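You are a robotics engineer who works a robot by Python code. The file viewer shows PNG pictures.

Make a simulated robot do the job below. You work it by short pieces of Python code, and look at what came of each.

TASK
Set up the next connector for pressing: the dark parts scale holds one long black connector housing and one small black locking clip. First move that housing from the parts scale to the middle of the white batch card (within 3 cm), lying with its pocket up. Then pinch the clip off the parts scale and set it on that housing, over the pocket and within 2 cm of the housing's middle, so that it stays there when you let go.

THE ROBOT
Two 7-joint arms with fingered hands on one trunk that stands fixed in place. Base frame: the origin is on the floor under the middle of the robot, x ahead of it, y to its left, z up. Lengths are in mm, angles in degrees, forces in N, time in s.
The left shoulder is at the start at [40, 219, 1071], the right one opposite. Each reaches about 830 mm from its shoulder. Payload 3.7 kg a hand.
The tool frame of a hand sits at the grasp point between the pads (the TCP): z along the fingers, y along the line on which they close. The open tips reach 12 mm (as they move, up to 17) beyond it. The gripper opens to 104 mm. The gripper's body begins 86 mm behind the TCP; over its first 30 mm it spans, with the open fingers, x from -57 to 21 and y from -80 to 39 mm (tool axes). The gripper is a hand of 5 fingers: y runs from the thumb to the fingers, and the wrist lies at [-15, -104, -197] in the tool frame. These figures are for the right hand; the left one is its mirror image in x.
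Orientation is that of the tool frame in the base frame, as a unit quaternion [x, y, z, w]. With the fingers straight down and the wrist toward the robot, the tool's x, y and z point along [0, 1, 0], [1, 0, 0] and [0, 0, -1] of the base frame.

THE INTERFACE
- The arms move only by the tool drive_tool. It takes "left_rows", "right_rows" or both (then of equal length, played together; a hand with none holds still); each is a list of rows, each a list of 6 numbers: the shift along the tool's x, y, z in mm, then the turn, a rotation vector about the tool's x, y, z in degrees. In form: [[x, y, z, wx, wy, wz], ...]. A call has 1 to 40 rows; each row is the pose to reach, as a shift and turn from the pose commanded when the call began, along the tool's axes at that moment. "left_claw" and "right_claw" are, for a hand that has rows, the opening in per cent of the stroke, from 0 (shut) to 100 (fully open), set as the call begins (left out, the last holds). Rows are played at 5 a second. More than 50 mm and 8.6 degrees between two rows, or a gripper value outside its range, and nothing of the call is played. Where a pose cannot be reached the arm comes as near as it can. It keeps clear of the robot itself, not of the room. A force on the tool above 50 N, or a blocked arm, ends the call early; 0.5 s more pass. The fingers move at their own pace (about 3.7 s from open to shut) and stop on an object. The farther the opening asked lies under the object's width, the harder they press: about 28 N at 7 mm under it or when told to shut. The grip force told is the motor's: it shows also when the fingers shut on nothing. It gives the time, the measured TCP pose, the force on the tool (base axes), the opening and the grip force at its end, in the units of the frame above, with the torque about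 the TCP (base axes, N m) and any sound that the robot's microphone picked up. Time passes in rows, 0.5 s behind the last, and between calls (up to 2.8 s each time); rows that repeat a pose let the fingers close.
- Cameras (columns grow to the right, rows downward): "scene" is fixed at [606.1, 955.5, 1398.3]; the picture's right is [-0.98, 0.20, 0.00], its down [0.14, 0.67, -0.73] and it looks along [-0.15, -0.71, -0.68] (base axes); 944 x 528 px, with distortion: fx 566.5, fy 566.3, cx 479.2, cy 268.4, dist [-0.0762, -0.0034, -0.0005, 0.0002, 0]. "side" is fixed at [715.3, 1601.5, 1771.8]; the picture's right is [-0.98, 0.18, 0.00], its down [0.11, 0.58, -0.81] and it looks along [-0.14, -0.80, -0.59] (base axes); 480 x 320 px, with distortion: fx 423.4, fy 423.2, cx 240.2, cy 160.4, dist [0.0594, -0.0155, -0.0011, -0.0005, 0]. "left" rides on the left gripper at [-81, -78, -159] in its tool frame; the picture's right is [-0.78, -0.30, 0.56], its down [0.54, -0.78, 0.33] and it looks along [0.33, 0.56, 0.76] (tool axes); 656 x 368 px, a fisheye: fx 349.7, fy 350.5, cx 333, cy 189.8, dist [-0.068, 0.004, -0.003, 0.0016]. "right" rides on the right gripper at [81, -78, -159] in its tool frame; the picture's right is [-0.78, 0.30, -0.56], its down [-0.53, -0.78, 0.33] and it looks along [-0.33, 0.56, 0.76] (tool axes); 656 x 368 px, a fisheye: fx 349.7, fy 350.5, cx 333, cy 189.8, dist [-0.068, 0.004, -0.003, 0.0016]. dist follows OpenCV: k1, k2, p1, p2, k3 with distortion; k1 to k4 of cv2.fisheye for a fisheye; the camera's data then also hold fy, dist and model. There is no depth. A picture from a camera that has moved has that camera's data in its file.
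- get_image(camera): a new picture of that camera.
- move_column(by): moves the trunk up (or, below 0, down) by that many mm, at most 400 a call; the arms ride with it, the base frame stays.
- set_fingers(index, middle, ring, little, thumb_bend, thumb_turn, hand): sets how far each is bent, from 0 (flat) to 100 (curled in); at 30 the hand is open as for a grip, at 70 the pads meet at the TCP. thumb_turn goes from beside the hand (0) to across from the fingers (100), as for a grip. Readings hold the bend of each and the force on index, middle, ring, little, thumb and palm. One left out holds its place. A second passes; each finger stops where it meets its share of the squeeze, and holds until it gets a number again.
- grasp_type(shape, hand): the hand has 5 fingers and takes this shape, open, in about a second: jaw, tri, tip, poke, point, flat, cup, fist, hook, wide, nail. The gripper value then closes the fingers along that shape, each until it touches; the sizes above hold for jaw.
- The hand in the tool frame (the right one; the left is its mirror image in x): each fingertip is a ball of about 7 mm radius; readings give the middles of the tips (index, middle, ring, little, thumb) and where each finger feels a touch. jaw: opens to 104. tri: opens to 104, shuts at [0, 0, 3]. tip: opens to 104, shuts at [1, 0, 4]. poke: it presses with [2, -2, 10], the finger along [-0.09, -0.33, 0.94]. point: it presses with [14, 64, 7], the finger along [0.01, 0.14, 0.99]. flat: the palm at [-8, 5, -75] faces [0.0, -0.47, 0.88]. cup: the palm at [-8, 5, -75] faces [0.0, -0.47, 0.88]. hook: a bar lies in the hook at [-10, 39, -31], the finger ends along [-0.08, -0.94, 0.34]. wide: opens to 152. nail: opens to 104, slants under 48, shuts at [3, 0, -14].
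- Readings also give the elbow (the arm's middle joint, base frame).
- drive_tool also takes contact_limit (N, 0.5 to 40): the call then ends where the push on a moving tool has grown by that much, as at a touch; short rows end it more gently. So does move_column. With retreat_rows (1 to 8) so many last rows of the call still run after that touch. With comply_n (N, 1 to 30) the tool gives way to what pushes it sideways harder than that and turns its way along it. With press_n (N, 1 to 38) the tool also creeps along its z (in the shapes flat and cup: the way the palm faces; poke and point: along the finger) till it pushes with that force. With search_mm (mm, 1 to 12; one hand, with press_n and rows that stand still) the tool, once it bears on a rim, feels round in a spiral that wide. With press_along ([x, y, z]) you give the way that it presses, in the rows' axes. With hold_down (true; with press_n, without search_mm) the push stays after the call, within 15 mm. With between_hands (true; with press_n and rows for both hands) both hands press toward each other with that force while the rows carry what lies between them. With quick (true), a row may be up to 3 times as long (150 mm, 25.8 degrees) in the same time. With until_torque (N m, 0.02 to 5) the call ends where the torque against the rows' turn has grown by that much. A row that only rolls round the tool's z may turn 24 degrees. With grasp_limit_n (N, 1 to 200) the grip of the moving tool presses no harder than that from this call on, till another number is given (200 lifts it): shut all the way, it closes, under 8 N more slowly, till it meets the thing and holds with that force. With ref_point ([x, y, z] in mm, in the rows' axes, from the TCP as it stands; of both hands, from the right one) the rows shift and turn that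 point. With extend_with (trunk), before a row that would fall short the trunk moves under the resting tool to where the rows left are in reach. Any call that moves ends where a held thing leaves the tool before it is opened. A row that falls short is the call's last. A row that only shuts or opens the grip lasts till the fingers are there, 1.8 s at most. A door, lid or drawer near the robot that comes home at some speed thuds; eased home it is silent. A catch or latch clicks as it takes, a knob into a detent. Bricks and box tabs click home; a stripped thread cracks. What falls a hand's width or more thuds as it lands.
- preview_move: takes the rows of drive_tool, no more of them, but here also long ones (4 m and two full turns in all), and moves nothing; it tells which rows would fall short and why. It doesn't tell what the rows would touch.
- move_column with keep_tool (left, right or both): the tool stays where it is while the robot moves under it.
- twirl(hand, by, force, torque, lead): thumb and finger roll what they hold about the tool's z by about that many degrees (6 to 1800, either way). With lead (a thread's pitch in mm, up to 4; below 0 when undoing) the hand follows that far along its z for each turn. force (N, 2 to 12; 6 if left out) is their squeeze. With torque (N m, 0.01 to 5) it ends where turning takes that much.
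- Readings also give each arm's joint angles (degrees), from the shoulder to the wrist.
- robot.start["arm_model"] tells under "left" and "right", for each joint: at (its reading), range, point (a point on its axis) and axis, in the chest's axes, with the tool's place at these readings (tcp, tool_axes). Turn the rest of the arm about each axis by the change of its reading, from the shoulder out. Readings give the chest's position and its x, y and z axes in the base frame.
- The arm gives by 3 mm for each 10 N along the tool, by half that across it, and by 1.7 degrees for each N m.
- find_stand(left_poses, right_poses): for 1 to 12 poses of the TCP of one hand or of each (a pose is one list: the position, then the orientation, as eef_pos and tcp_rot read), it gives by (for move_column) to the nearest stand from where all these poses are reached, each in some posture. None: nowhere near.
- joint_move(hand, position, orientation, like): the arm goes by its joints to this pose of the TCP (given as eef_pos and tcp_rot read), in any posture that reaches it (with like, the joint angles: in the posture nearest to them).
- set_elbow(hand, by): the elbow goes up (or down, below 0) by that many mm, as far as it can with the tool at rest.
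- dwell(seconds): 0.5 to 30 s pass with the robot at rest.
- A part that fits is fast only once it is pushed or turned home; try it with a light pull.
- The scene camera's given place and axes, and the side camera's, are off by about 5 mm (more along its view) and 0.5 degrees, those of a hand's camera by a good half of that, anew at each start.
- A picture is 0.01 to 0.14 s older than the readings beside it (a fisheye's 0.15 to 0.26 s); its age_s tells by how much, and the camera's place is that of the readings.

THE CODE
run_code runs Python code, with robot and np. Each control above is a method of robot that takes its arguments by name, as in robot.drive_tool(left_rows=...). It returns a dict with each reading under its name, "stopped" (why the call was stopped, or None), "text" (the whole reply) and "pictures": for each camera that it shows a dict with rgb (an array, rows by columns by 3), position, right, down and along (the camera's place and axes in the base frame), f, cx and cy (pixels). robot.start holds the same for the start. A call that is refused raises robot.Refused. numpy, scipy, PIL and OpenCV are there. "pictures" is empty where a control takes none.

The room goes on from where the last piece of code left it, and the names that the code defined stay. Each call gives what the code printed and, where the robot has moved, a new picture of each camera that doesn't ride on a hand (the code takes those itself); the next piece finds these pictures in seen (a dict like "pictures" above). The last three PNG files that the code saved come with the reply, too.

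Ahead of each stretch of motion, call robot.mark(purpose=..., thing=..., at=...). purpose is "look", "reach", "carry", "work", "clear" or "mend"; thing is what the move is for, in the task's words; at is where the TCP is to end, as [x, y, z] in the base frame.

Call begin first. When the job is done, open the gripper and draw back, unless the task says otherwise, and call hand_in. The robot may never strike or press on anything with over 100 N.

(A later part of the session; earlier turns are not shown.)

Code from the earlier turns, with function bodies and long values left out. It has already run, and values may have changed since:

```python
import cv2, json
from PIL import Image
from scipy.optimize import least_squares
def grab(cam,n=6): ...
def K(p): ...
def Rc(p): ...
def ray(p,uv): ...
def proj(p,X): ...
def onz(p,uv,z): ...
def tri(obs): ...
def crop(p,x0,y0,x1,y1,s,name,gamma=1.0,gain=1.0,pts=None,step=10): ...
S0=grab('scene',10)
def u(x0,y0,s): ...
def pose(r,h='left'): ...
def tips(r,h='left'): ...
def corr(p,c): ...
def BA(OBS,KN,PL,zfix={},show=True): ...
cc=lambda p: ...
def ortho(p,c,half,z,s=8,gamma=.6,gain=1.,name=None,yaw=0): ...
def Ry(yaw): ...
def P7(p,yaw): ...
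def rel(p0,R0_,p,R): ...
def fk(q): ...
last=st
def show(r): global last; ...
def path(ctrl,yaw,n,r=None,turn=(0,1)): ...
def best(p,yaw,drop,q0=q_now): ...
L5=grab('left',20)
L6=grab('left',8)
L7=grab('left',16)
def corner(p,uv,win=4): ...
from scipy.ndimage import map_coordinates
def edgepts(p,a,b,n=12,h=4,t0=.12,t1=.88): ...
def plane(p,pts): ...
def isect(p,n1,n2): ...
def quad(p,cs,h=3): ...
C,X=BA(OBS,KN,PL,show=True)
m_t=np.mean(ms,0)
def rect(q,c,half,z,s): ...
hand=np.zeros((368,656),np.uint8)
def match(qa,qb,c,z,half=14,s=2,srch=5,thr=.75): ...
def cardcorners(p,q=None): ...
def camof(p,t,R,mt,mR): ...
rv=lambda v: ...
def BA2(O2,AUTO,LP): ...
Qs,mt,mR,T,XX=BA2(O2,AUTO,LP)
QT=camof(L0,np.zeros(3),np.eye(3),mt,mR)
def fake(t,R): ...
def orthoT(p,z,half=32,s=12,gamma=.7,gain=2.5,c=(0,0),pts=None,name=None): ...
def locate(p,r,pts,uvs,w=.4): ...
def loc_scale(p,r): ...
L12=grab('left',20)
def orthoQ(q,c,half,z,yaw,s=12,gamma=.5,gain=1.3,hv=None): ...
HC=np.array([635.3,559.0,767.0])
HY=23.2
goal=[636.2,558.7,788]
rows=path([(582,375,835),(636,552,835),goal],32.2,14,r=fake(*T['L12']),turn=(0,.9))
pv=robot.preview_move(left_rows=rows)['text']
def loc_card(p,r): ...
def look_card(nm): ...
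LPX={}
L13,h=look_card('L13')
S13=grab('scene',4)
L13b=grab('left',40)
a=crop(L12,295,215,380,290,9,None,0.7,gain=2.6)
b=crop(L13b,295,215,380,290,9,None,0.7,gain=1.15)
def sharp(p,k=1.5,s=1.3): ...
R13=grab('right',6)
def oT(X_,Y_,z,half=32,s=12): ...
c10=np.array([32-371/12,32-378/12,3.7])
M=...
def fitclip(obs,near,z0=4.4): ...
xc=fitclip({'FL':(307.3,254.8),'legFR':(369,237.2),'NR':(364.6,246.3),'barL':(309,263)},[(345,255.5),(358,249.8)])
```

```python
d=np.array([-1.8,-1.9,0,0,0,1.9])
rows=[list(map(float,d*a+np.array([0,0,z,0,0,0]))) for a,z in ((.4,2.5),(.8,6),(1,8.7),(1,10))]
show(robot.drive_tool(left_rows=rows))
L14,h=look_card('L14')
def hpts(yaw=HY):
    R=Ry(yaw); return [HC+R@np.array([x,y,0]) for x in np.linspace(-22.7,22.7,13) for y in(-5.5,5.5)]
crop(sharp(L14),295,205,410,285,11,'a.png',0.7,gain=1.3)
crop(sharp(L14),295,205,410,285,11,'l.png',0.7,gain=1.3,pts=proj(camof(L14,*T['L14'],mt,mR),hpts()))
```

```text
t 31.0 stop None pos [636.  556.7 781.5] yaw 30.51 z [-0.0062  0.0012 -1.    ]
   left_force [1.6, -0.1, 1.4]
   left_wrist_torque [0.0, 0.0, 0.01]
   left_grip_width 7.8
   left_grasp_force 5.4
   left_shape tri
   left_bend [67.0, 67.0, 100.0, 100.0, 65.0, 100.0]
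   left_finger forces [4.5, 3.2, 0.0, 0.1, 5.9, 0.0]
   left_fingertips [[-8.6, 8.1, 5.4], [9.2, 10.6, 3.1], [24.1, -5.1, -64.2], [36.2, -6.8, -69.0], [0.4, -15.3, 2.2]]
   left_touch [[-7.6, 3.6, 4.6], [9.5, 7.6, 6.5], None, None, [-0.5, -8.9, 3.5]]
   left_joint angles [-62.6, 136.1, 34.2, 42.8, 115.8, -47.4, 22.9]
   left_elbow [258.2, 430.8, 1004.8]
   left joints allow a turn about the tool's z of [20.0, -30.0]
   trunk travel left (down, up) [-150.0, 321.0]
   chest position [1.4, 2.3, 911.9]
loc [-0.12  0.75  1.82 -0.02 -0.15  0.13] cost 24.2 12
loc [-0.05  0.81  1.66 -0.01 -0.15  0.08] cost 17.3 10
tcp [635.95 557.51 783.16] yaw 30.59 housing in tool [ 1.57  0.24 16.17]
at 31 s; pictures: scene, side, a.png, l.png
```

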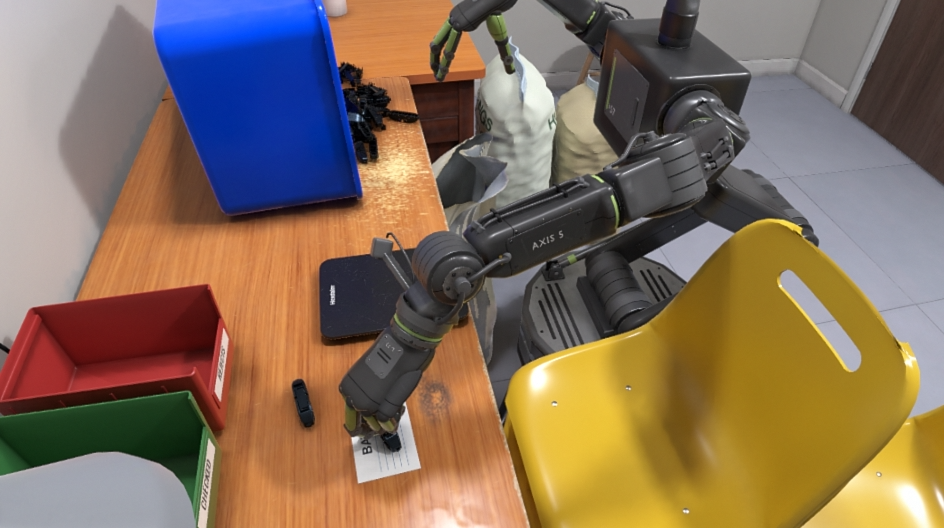

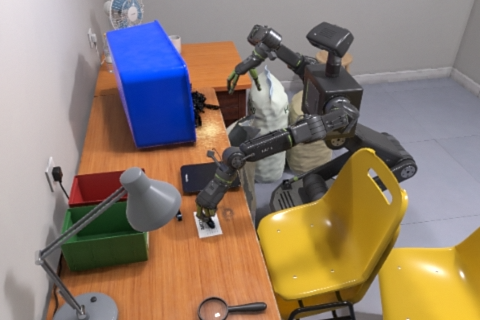

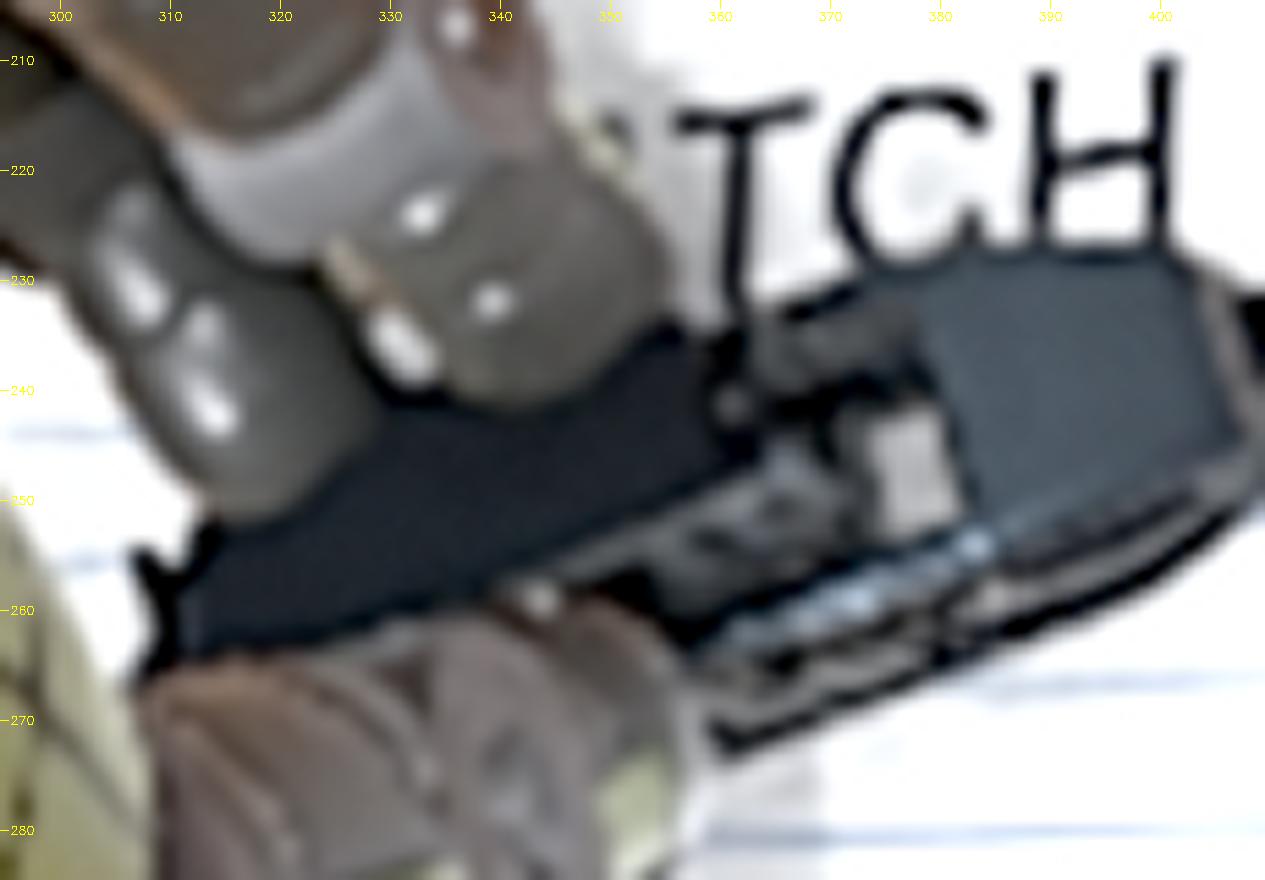

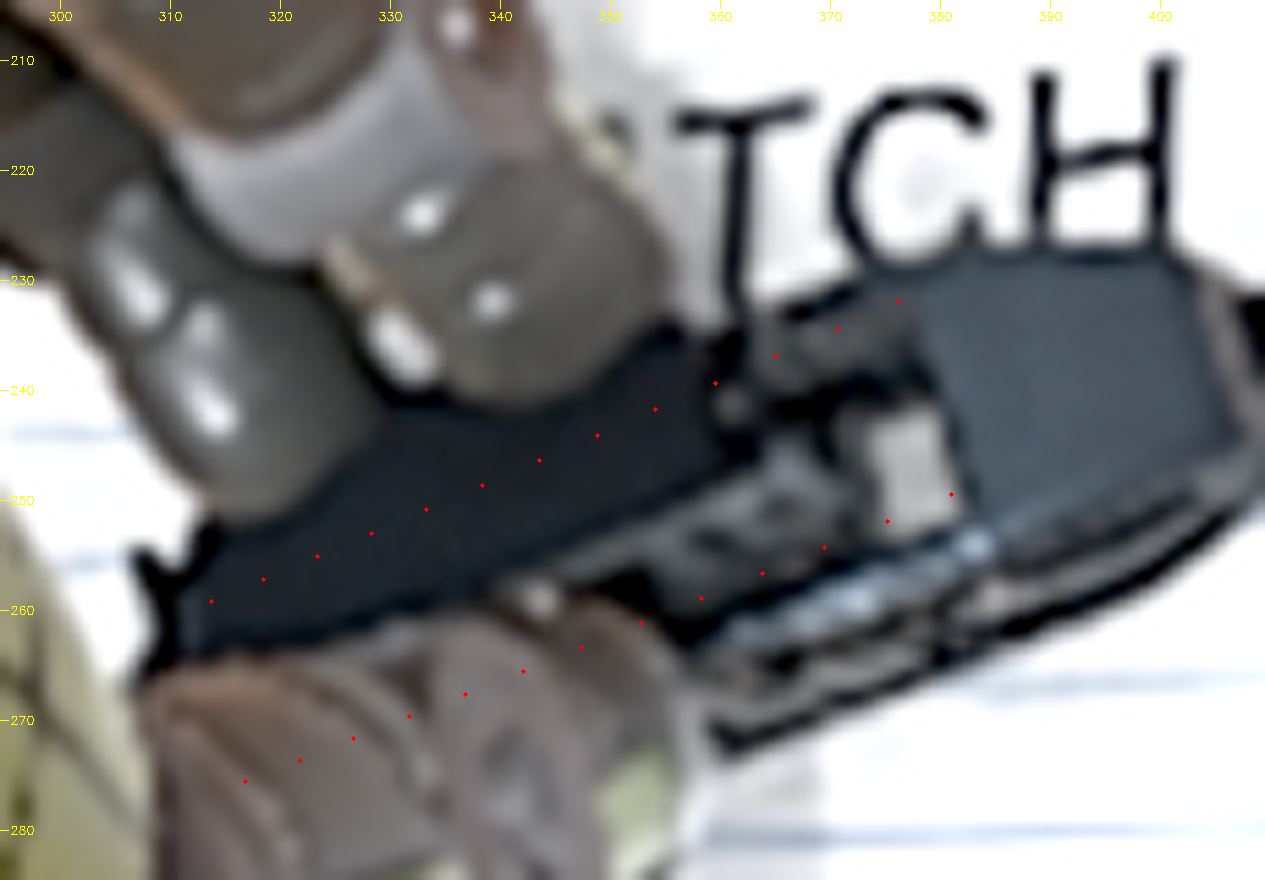

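```python
S14=grab('scene',8)
a=crop(S13,365,415,415,465,14,None,0.5); b=crop(S14,365,415,415,465,14,None,0.5)
Image.fromarray(np.hstack([a,b])).save('r.png')
def loc_dense(p,t0,R0_,ref='L8'):
    # photometric fit on card and wood, masks for hand and parts
    gx,gy=np.meshgrid(np.arange(540,790,.8),np.arange(425,660,.8)); Pw=np.c_[gx.ravel(),gy.ravel(),np.full(gx.size,748.8)]
    qa=Qs[ref]; qb=camof(p,t0,R0_,mt,mR); ok=np.ones(len(Pw),bool)
    for q in (qa,qb):
        m=hand.copy()
        for c,yw in ((HC,HY),((735,502,0),0)):
            box=[np.array([c[0],c[1],z])+Ry(yw)@np.array([x,y,0]) for x in(-48,48) for y in(-17,17) for z in(748,770)]
            cv2.fillConvexPoly(m,cv2.convexHull(proj(q,box).astype(np.int32)),1)
        m=cv2.dilate(m,np.ones((7,7),np.uint8)); m[:70,:375]=1
        uv=proj(q,Pw); inn=(uv[:,0]>5)&(uv[:,0]<570)&(uv[:,1]>12)&(uv[:,1]<360); ok&=inn
        ok[inn]&=m[uv[inn,1].astype(int),uv[inn,0].astype(int)]==0
    Pw=Pw[ok]; f=lambda q:(lambda g:cv2.GaussianBlur(g,(0,0),1.)-cv2.GaussianBlur(g,(0,0),3.5))(np.log(q['avg'].mean(2)+10))
    A=map_coordinates(f(qa),proj(qa,Pw).T[::-1],order=1); G=f(p)
    def res(x):
        q=camof(p,t0+x[:3],rv(x[3:6])@R0_,mt,mR)
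        return (map_coordinates(G,proj(q,Pw).T[::-1],order=1)-A)/.01
    s=least_squares(res,np.zeros(6),loss='soft_l1',diff_step=None,x_scale=[1,1,1,.3,.3,.3])
    t=t0+s.x[:3];R=rv(s.x[3:6])@R0_
    print(s.x.round(2),'rms',np.std(s.fun).round(2),'tcp',t.round(2),'yaw',np.degrees(np.arctan2(R[1,1],R[0,1])).round(2),'z',R[:,2].round(4),'housing',(R.T@(HC-t)).round(2))
    return t,R
T7=loc_dense(L7,*T['L7']); T13=loc_dense(L13,*T['L13']); T14=loc_dense(L14,*T['L14'])
print(L13['position']-T13[1]@m_t,L14['position']-T14[1]@m_t)
Image.fromarray(np.vstack([orthoQ(q,HC,45,767,HY,hv=16) for q in (camof(L7,*T7,mt,mR),camof(L13,*T13,mt,mR),camof(L14,*T14,mt,mR))])).save('a.png')
```

```text
[-0.33 -0.38  1.27  0.03  0.03  0.03] rms 0.71 tcp [636.62 558.03 764.62] yaw 25.98 z [-0.0048  0.002  -1.    ] housing [ 1.46 -0.77 -2.37]
[ 0.08 -0.29  1.16 -0.02  0.19 -0.02] rms 0.64 tcp [636.9  560.   793.33] yaw 32.08 z [-0.0041  0.0014 -1.    ] housing [-0.09 -1.82 26.34]
[-0.18 -0.36  1.47  0.02  0.08  0.08] rms 0.58 tcp [635.76 557.15 784.63] yaw 30.67 z [-0.005   0.0013 -1.    ] housing [ 1.77  0.61 17.63]
[636.48884761 561.8685353  790.64046812] [634.9550285  557.33012374 781.2934136 ]
at 31 s; pictures: r.png, a.png
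```

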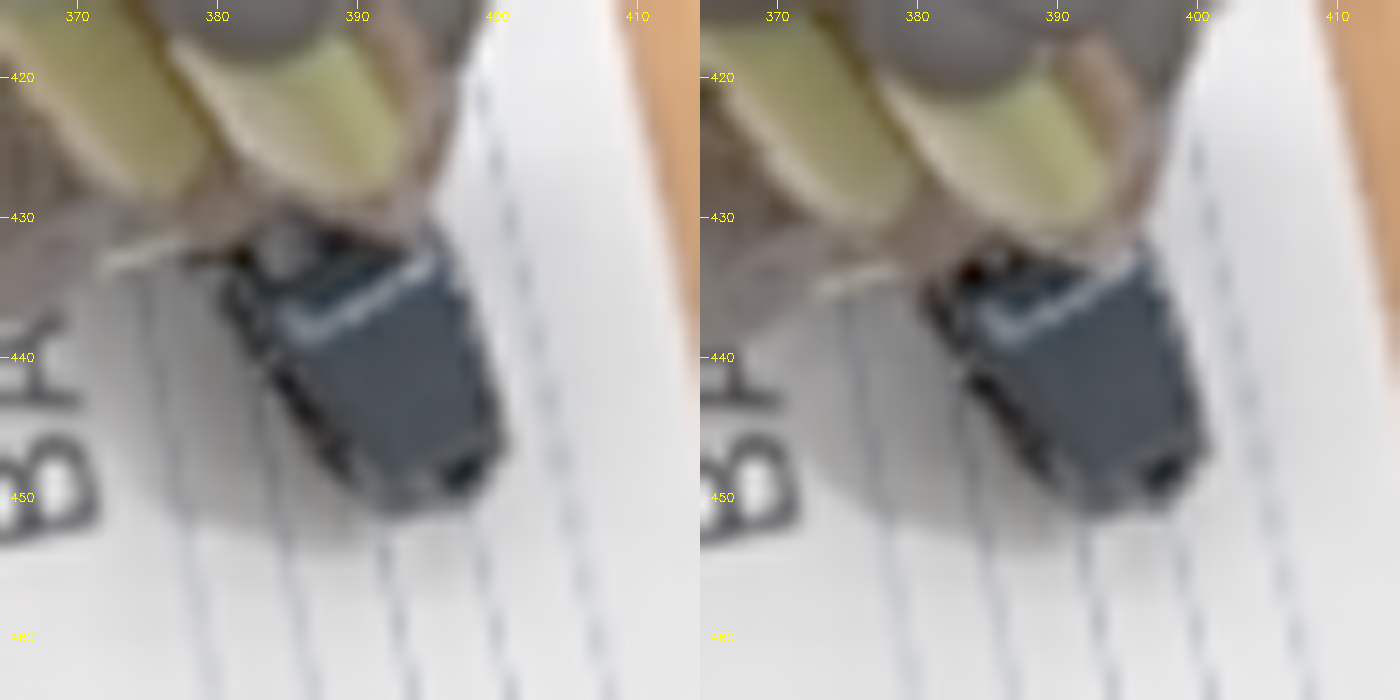

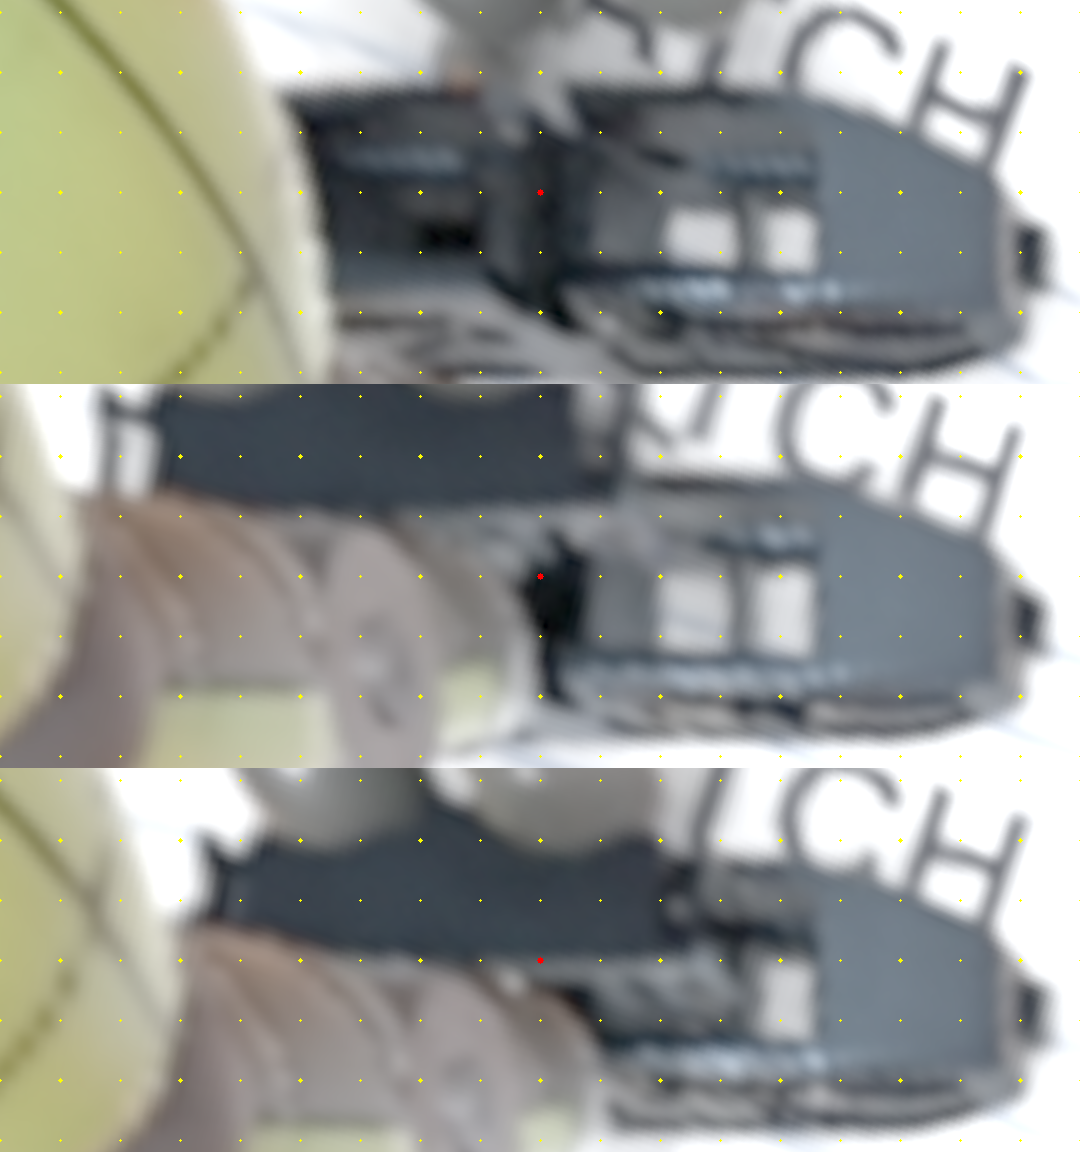

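```python
g=robot.get_image(camera='left'); print(g['text'],g['taken'],g['pictures']['left']['age_s'],g['pictures']['left']['position'],L14['position'])
L15=grab('left',40); L15['cam']='left'
print(np.abs(L15['avg']-L14['avg'])[200:300,300:450].mean())
T15=loc_dense(L15,*T14)
T6=loc_dense(L6,*T['L6']); T5=loc_dense(L5,*T['L5'])
cl=lambda x,P: np.array(P)@rv(x[3:]).T+x[:3]
crop(sharp(L15,1.2),335,222,400,275,18,'a.png',0.8,gain=2.0)
crop(sharp(L15,1.2),335,222,400,275,18,'l.png',0.8,gain=2.0,pts=proj(QT,cl(xc,[M['legFR'],M['legNR'],M['NR'],M['FR']])))
```

```text
taken  0.238 [609.2 447.6 939.8] [609.2 447.6 939.8]
1.6295494444444443
[-0.   -0.    0.    0.01 -0.    0.  ] rms 0.58 tcp [635.76 557.14 784.63] yaw 30.67 z [-0.0049  0.0014 -1.    ] housing [ 1.76  0.62 17.64]
[-0.4  -0.48  1.69  0.12  0.06  0.05] rms 0.7 tcp [636.66 557.92 765.34] yaw 26.0 z [-0.0049  0.0018 -1.    ] housing [ 1.58 -0.75 -1.65]
[-0.45 -0.66  2.34  0.18  0.15  0.02] rms 0.64 tcp [637.02 556.89 771.94] yaw 25.96 z [-0.0054  0.0019 -1.    ] housing [ 2.63 -0.6   4.95]
at 31 s; pictures: a.png, l.png
```

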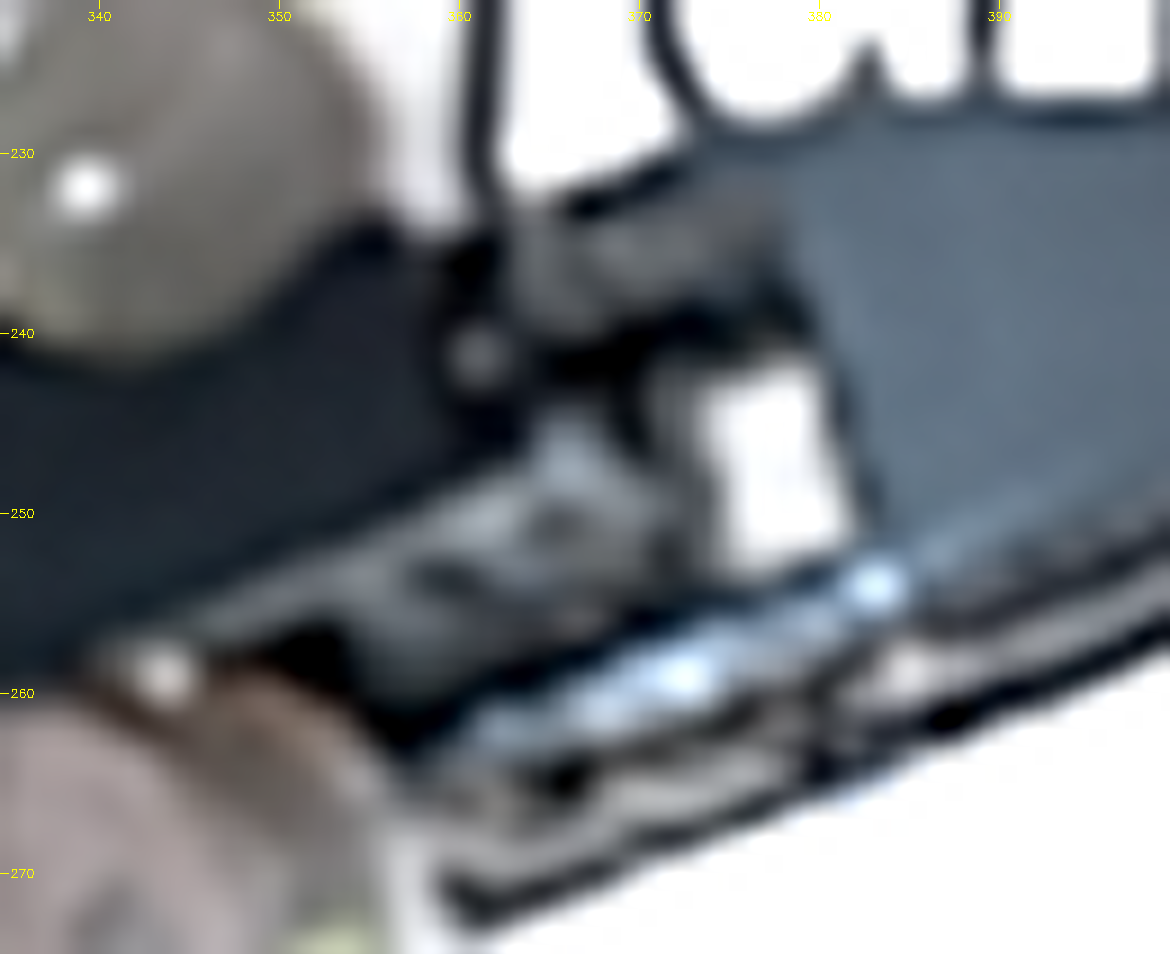

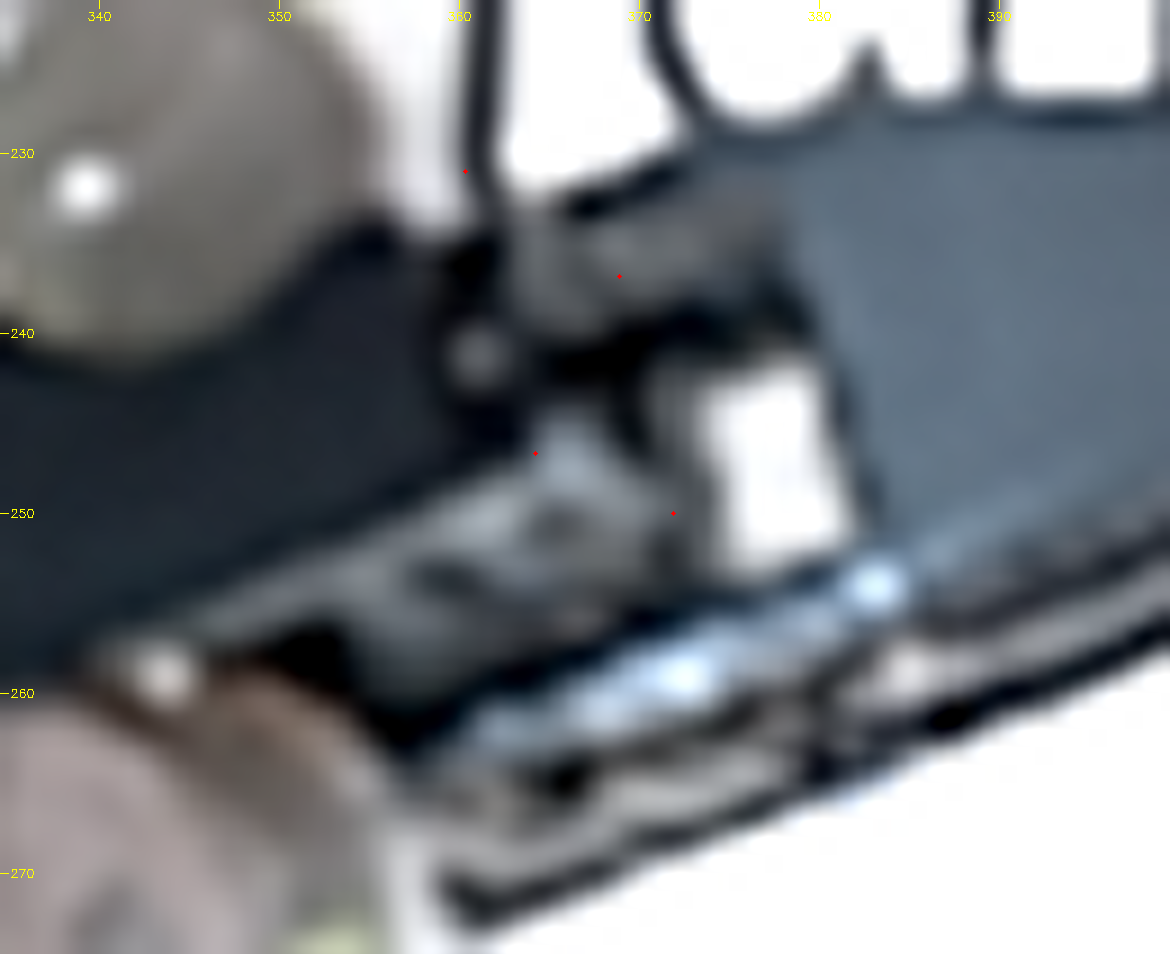

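```python
show(robot.dwell(seconds=0.5))
L16=grab('left',30); L16['cam']='left'; r16=last
print(np.abs(L16['avg']-L15['avg'])[200:300,300:450].mean())
T16=loc_dense(L16,*T14)
crop(sharp(L16,1.2),295,205,410,285,11,'a.png',0.75,gain=1.6)
Image.fromarray(np.vstack([orthoQ(q,HC,45,767,HY,hv=16) for q in (camof(L7,*T7,mt,mR),camof(L15,*T15,mt,mR),camof(L16,*T16,mt,mR))])).save('l.png')
```

```text
t 31.5 stop None pos [636.  556.8 781.4] yaw 30.67 z [-4.5e-03  2.0e-04 -1.0e+00]
   left_force [0.0, 0.3, 2.5]
   left_mean force [0.5, -0.31, 1.8]
   left_wrist_torque [0.03, -0.03, -0.02]
   left_grip_width 7.7
   left_grasp_force 5.0
   left_shape tri
   left_bend [67.0, 67.0, 100.0, 100.0, 65.0, 100.0]
   left_finger forces [4.1, 3.4, 0.1, 0.0, 5.6, 0.1]
   left_fingertips [[-8.6, 8.1, 5.4], [9.2, 10.6, 3.1], [24.1, -5.1, -64.2], [36.2, -6.8, -69.0], [0.6, -15.8, 3.2]]
   left_touch [[-9.0, 4.3, 4.9], [10.3, 7.1, 6.4], None, None, [-0.2, -9.6, 2.8]]
   left_joint angles [-62.6, 136.1, 34.2, 42.7, 115.9, -47.5, 22.9]
   left_elbow [256.0, 431.6, 1008.3]
   trunk travel left (down, up) [-150.0, 321.0]
   chest position [1.4, 2.2, 911.9]
5.88718462962963
[-0.02 -0.09 -1.46  0.01 -0.05 -0.12] rms 0.6 tcp [635.74 557.06 783.17] yaw 30.55 z [-0.0041  0.0015 -1.    ] housing [ 1.84  0.65 16.17]
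at 32 s; pictures: scene, side, a.png, l.png
```

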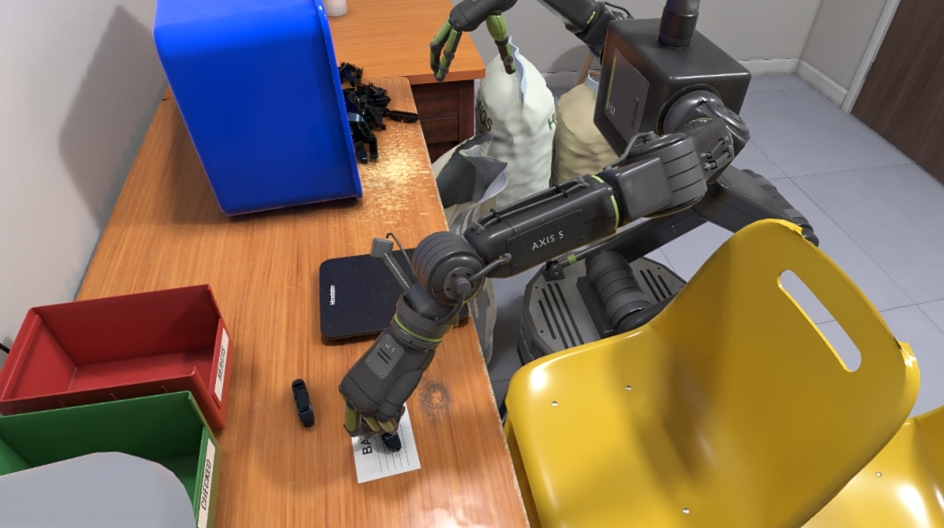

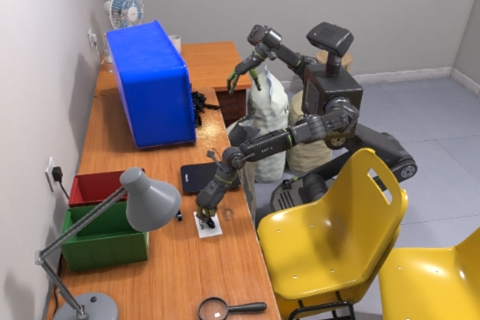

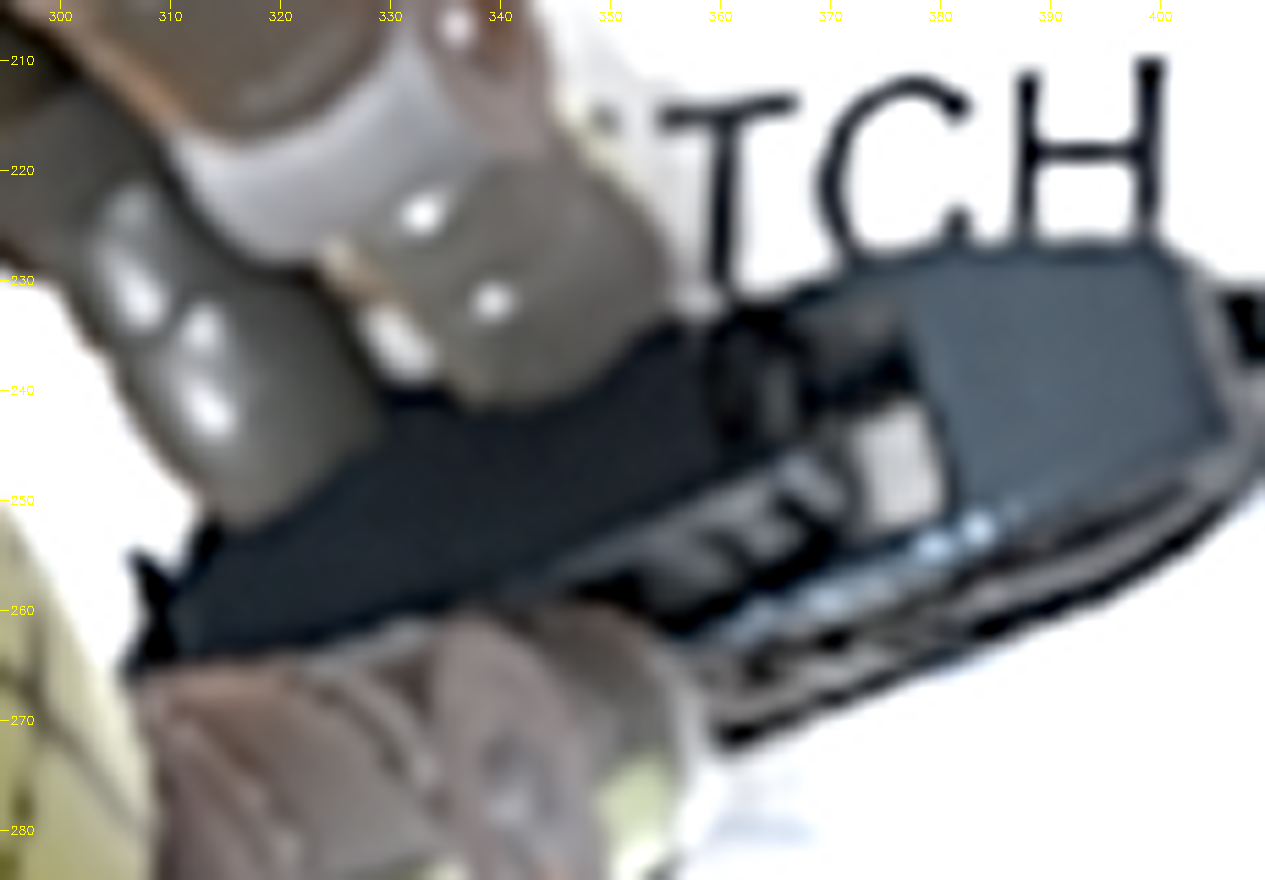

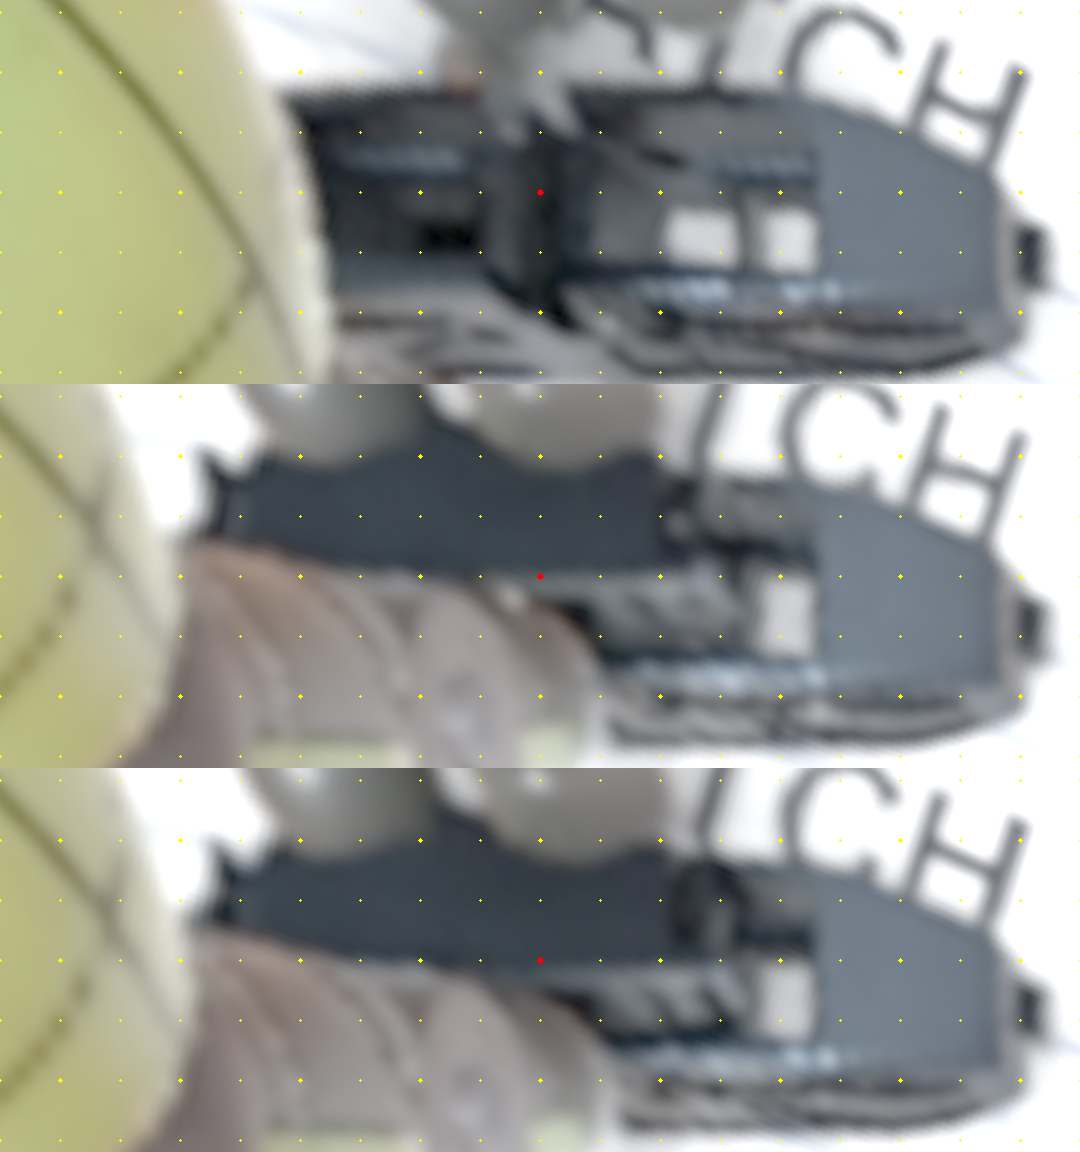

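```python
robot.mark(purpose='clear',thing='small black locking clip',at=[636,557,782])
show(robot.drive_tool(left_rows=[[0,0,-0.7,0,0,0]]))
show(robot.drive_tool(left_rows=[[0,0,0,0,0,0],[0,0,0,0,0,0],[0,0,-.3,0,0,0],[0,0,-.8,0,0,0],[0,0,-1.5,0,0,0]],left_claw=30))
L17=grab('left',24); L17['cam']='left'; r17=last
T17=loc_dense(L17,*T16)
crop(sharp(L17,1.0),290,200,415,295,10,'a.png',0.7,gain=1.4)
Image.fromarray(np.vstack([orthoQ(q,HC,45,767,HY,hv=16) for q in (camof(L7,*T7,mt,mR),camof(L16,*T16,mt,mR),camof(L17,*T17,mt,mR))])).save('l.png')
```

```text
t 31.8 stop None pos [635.9 556.7 781.4] yaw 30.67 z [-4.5e-03  2.0e-04 -1.0e+00]
   left_force [1.2, 0.7, 2.5]
   left_wrist_torque [0.03, -0.01, 0.0]
   left_grip_width 6.7
   left_grasp_force 4.9
   left_shape tri
   left_bend [67.0, 67.0, 100.0, 100.0, 67.0, 100.0]
   left_finger forces [4.0, 3.9, 0.1, 0.0, 5.7, 0.0]
   left_fingertips [[-7.6, 8.2, 5.8], [9.2, 10.6, 3.1], [24.1, -5.1, -64.2], [36.2, -6.8, -69.0], [0.6, -15.8, 3.2]]
   left_touch [[-7.3, 4.9, 4.9], [9.5, 6.7, 5.0], None, None, [1.5, -8.7, 4.1]]
   left_joint angles [-62.6, 136.1, 34.2, 42.7, 115.9, -47.5, 22.9]
   left_elbow [256.0, 431.6, 1008.3]
   left joints allow a turn about the tool's z of [20.0, -30.0]
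   trunk travel left (down, up) [-150.0, 321.0]
   chest position [1.3, 2.1, 911.9]
t 34.0 stop None pos [636.2 557.4 782. ] yaw 30.67 z [-4.5e-03  2.0e-04 -1.0e+00]
   left_force [0.2, 1.3, -0.4]
   left_wrist_torque [0.01, -0.01, 0.01]
   left_grip_width 31.6
   left_grasp_force 0.1
   left_shape tri
   left_bend [58.0, 58.0, 95.0, 96.0, 57.0, 100.0]
   left_finger forces [0.0, 0.0, 0.0, 0.0, 0.0, 0.1]
   left_fingertips [[-8.2, 23.2, 3.9], [8.9, 23.2, 4.1], [25.5, -6.9, -55.0], [36.9, -8.7, -62.1], [0.0, -23.9, 3.0]]
   left_joint angles [-62.3, 136.0, 34.2, 42.8, 115.8, -47.7, 22.9]
   left_elbow [256.0, 430.5, 1007.9]
   left joints allow a turn about the tool's z of [20.0, -30.0]
   trunk travel left (down, up) [-150.0, 321.0]
   chest position [1.5, 2.4, 911.9]
[-0.39 -0.68  1.27  0.01  0.04  0.01] rms 0.6 tcp [635.35 556.38 784.43] yaw 30.55 z [-0.0048  0.0016 -1.    ] housing [ 2.22  1.35 17.44]
at 34 s; pictures: scene, side, a.png, l.png
```

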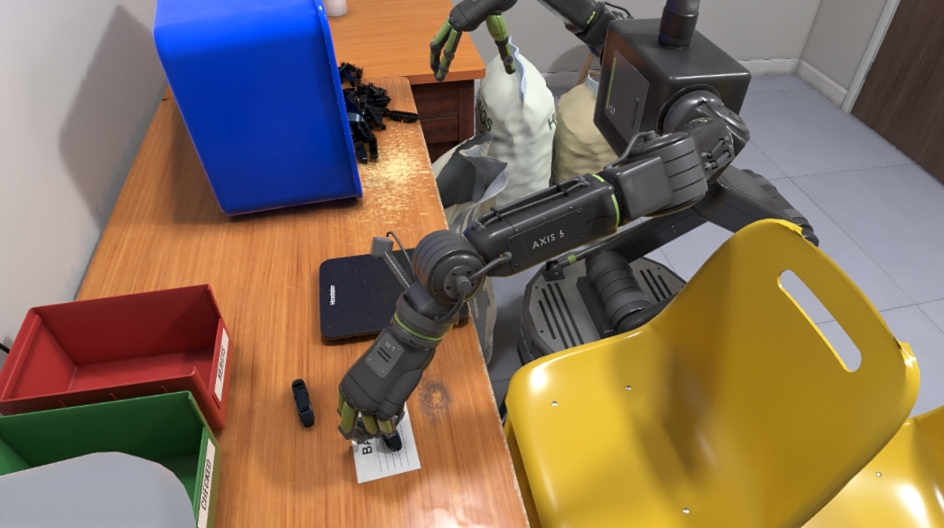

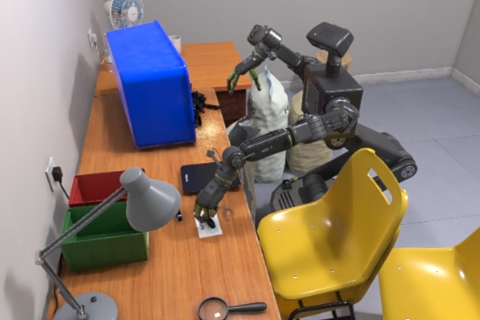

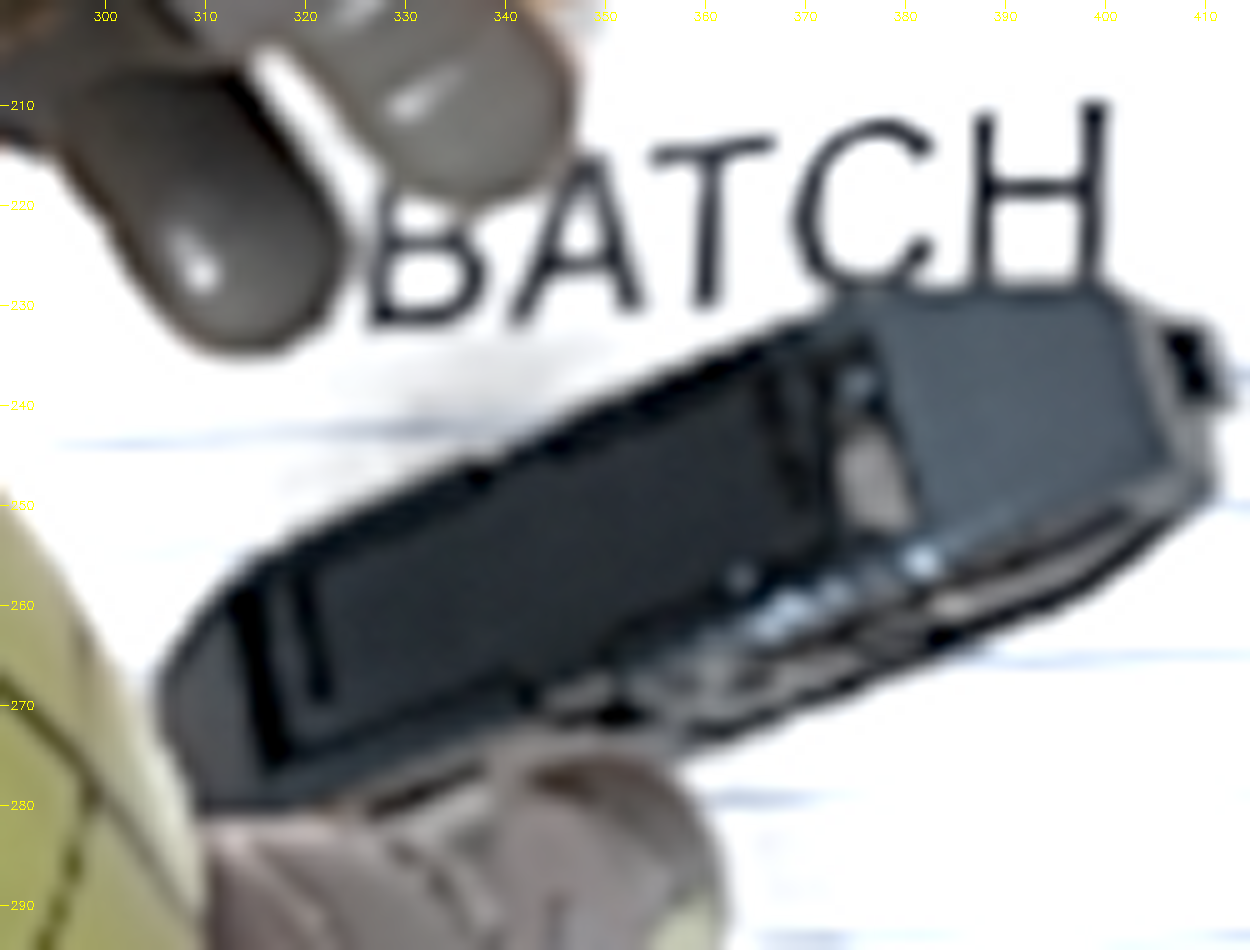

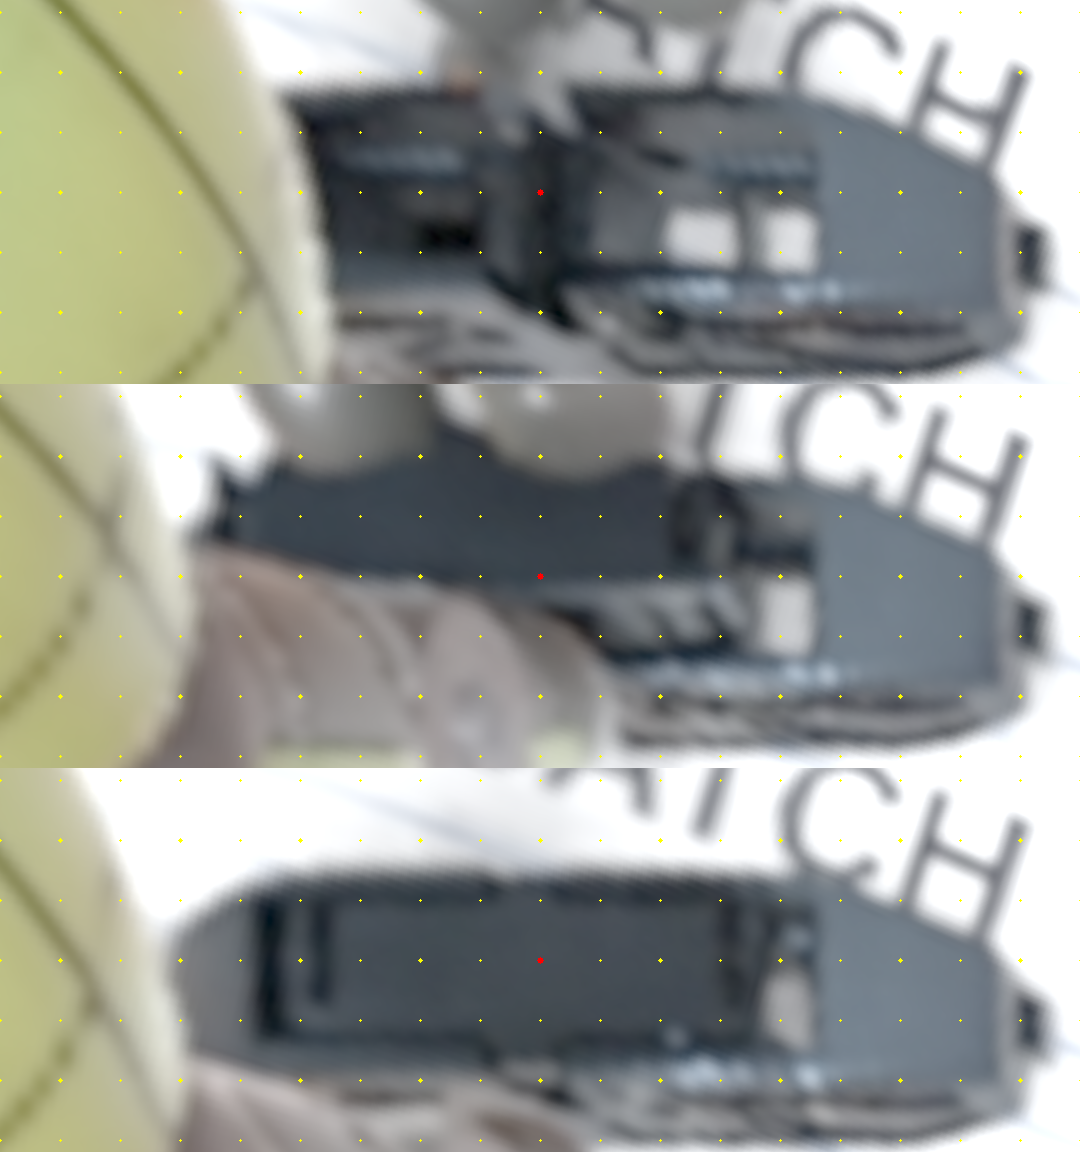

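```python
goal=[560,490,890]
rows=path([(636,557,860),goal],22,9,turn=(.2,1))
pv=robot.preview_move(left_rows=rows)['text']; print(pv)
assert pv.startswith('every')
robot.mark(purpose='clear',thing='small black locking clip',at=goal)
show(robot.drive_tool(left_rows=rows,left_claw=80))
S18=grab('scene',8); L18=grab('left',10)
q=dict(Qs['S']); q['avg']=S18['avg']
cardc=np.mean([XX[k] for k in('c1','c2','c3','c4')],0); print('housing off card middle',np.linalg.norm((HC-cardc)[:2]))
crop(S18,280,365,440,495,8,'a.png',0.5)
crop(L18,0,0,656,368,2,'l.png',0.7,step=50)
Image.fromarray(np.clip(np.abs(S18['avg']-S0['avg'])*3,0,255).astype(np.uint8)).save('r.png')
```

```text
every row is in reach
left fingertips at the last pose, as now bent (base frame): [[583.0, 490.0, 887.0], [577.0, 507.0, 887.0], [542.0, 511.0, 946.0], [537.0, 521.0, 952.0], [536.0, 481.0, 888.0]]
t 36.3 stop None pos [558.1 490.1 890. ] yaw 21.51 z [ 0.0017 -0.0011 -1.    ]
   left_force [-0.3, 0.2, -0.1]
   left_wrist_torque [0.01, 0.01, -0.01]
   left_grip_width 83.5
   left_grasp_force 0.1
   left_shape tri
   left_bend [38.0, 38.0, 95.0, 96.0, 38.0, 99.0]
   left_finger forces [0.0, 0.1, 0.0, 0.0, 0.0, 0.1]
   left_fingertips [[-8.7, 47.8, 4.1], [9.2, 48.2, 4.2], [25.5, -6.9, -55.0], [36.9, -8.7, -62.1], [0.5, -50.0, 2.9]]
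   left_joint angles [-30.8, 128.6, 26.3, 74.1, 106.5, -56.1, 30.0]
   left_elbow [158.8, 462.8, 1080.0]
   left joints allow a turn about the tool's z of [70.0, -80.0]
   trunk travel left (down, up) [-150.0, 321.0]
   chest position [1.1, 2.3, 912.3]
housing off card middle 3.2123125573303684
at 36 s; pictures: scene, side, a.png, l.png, r.png
```

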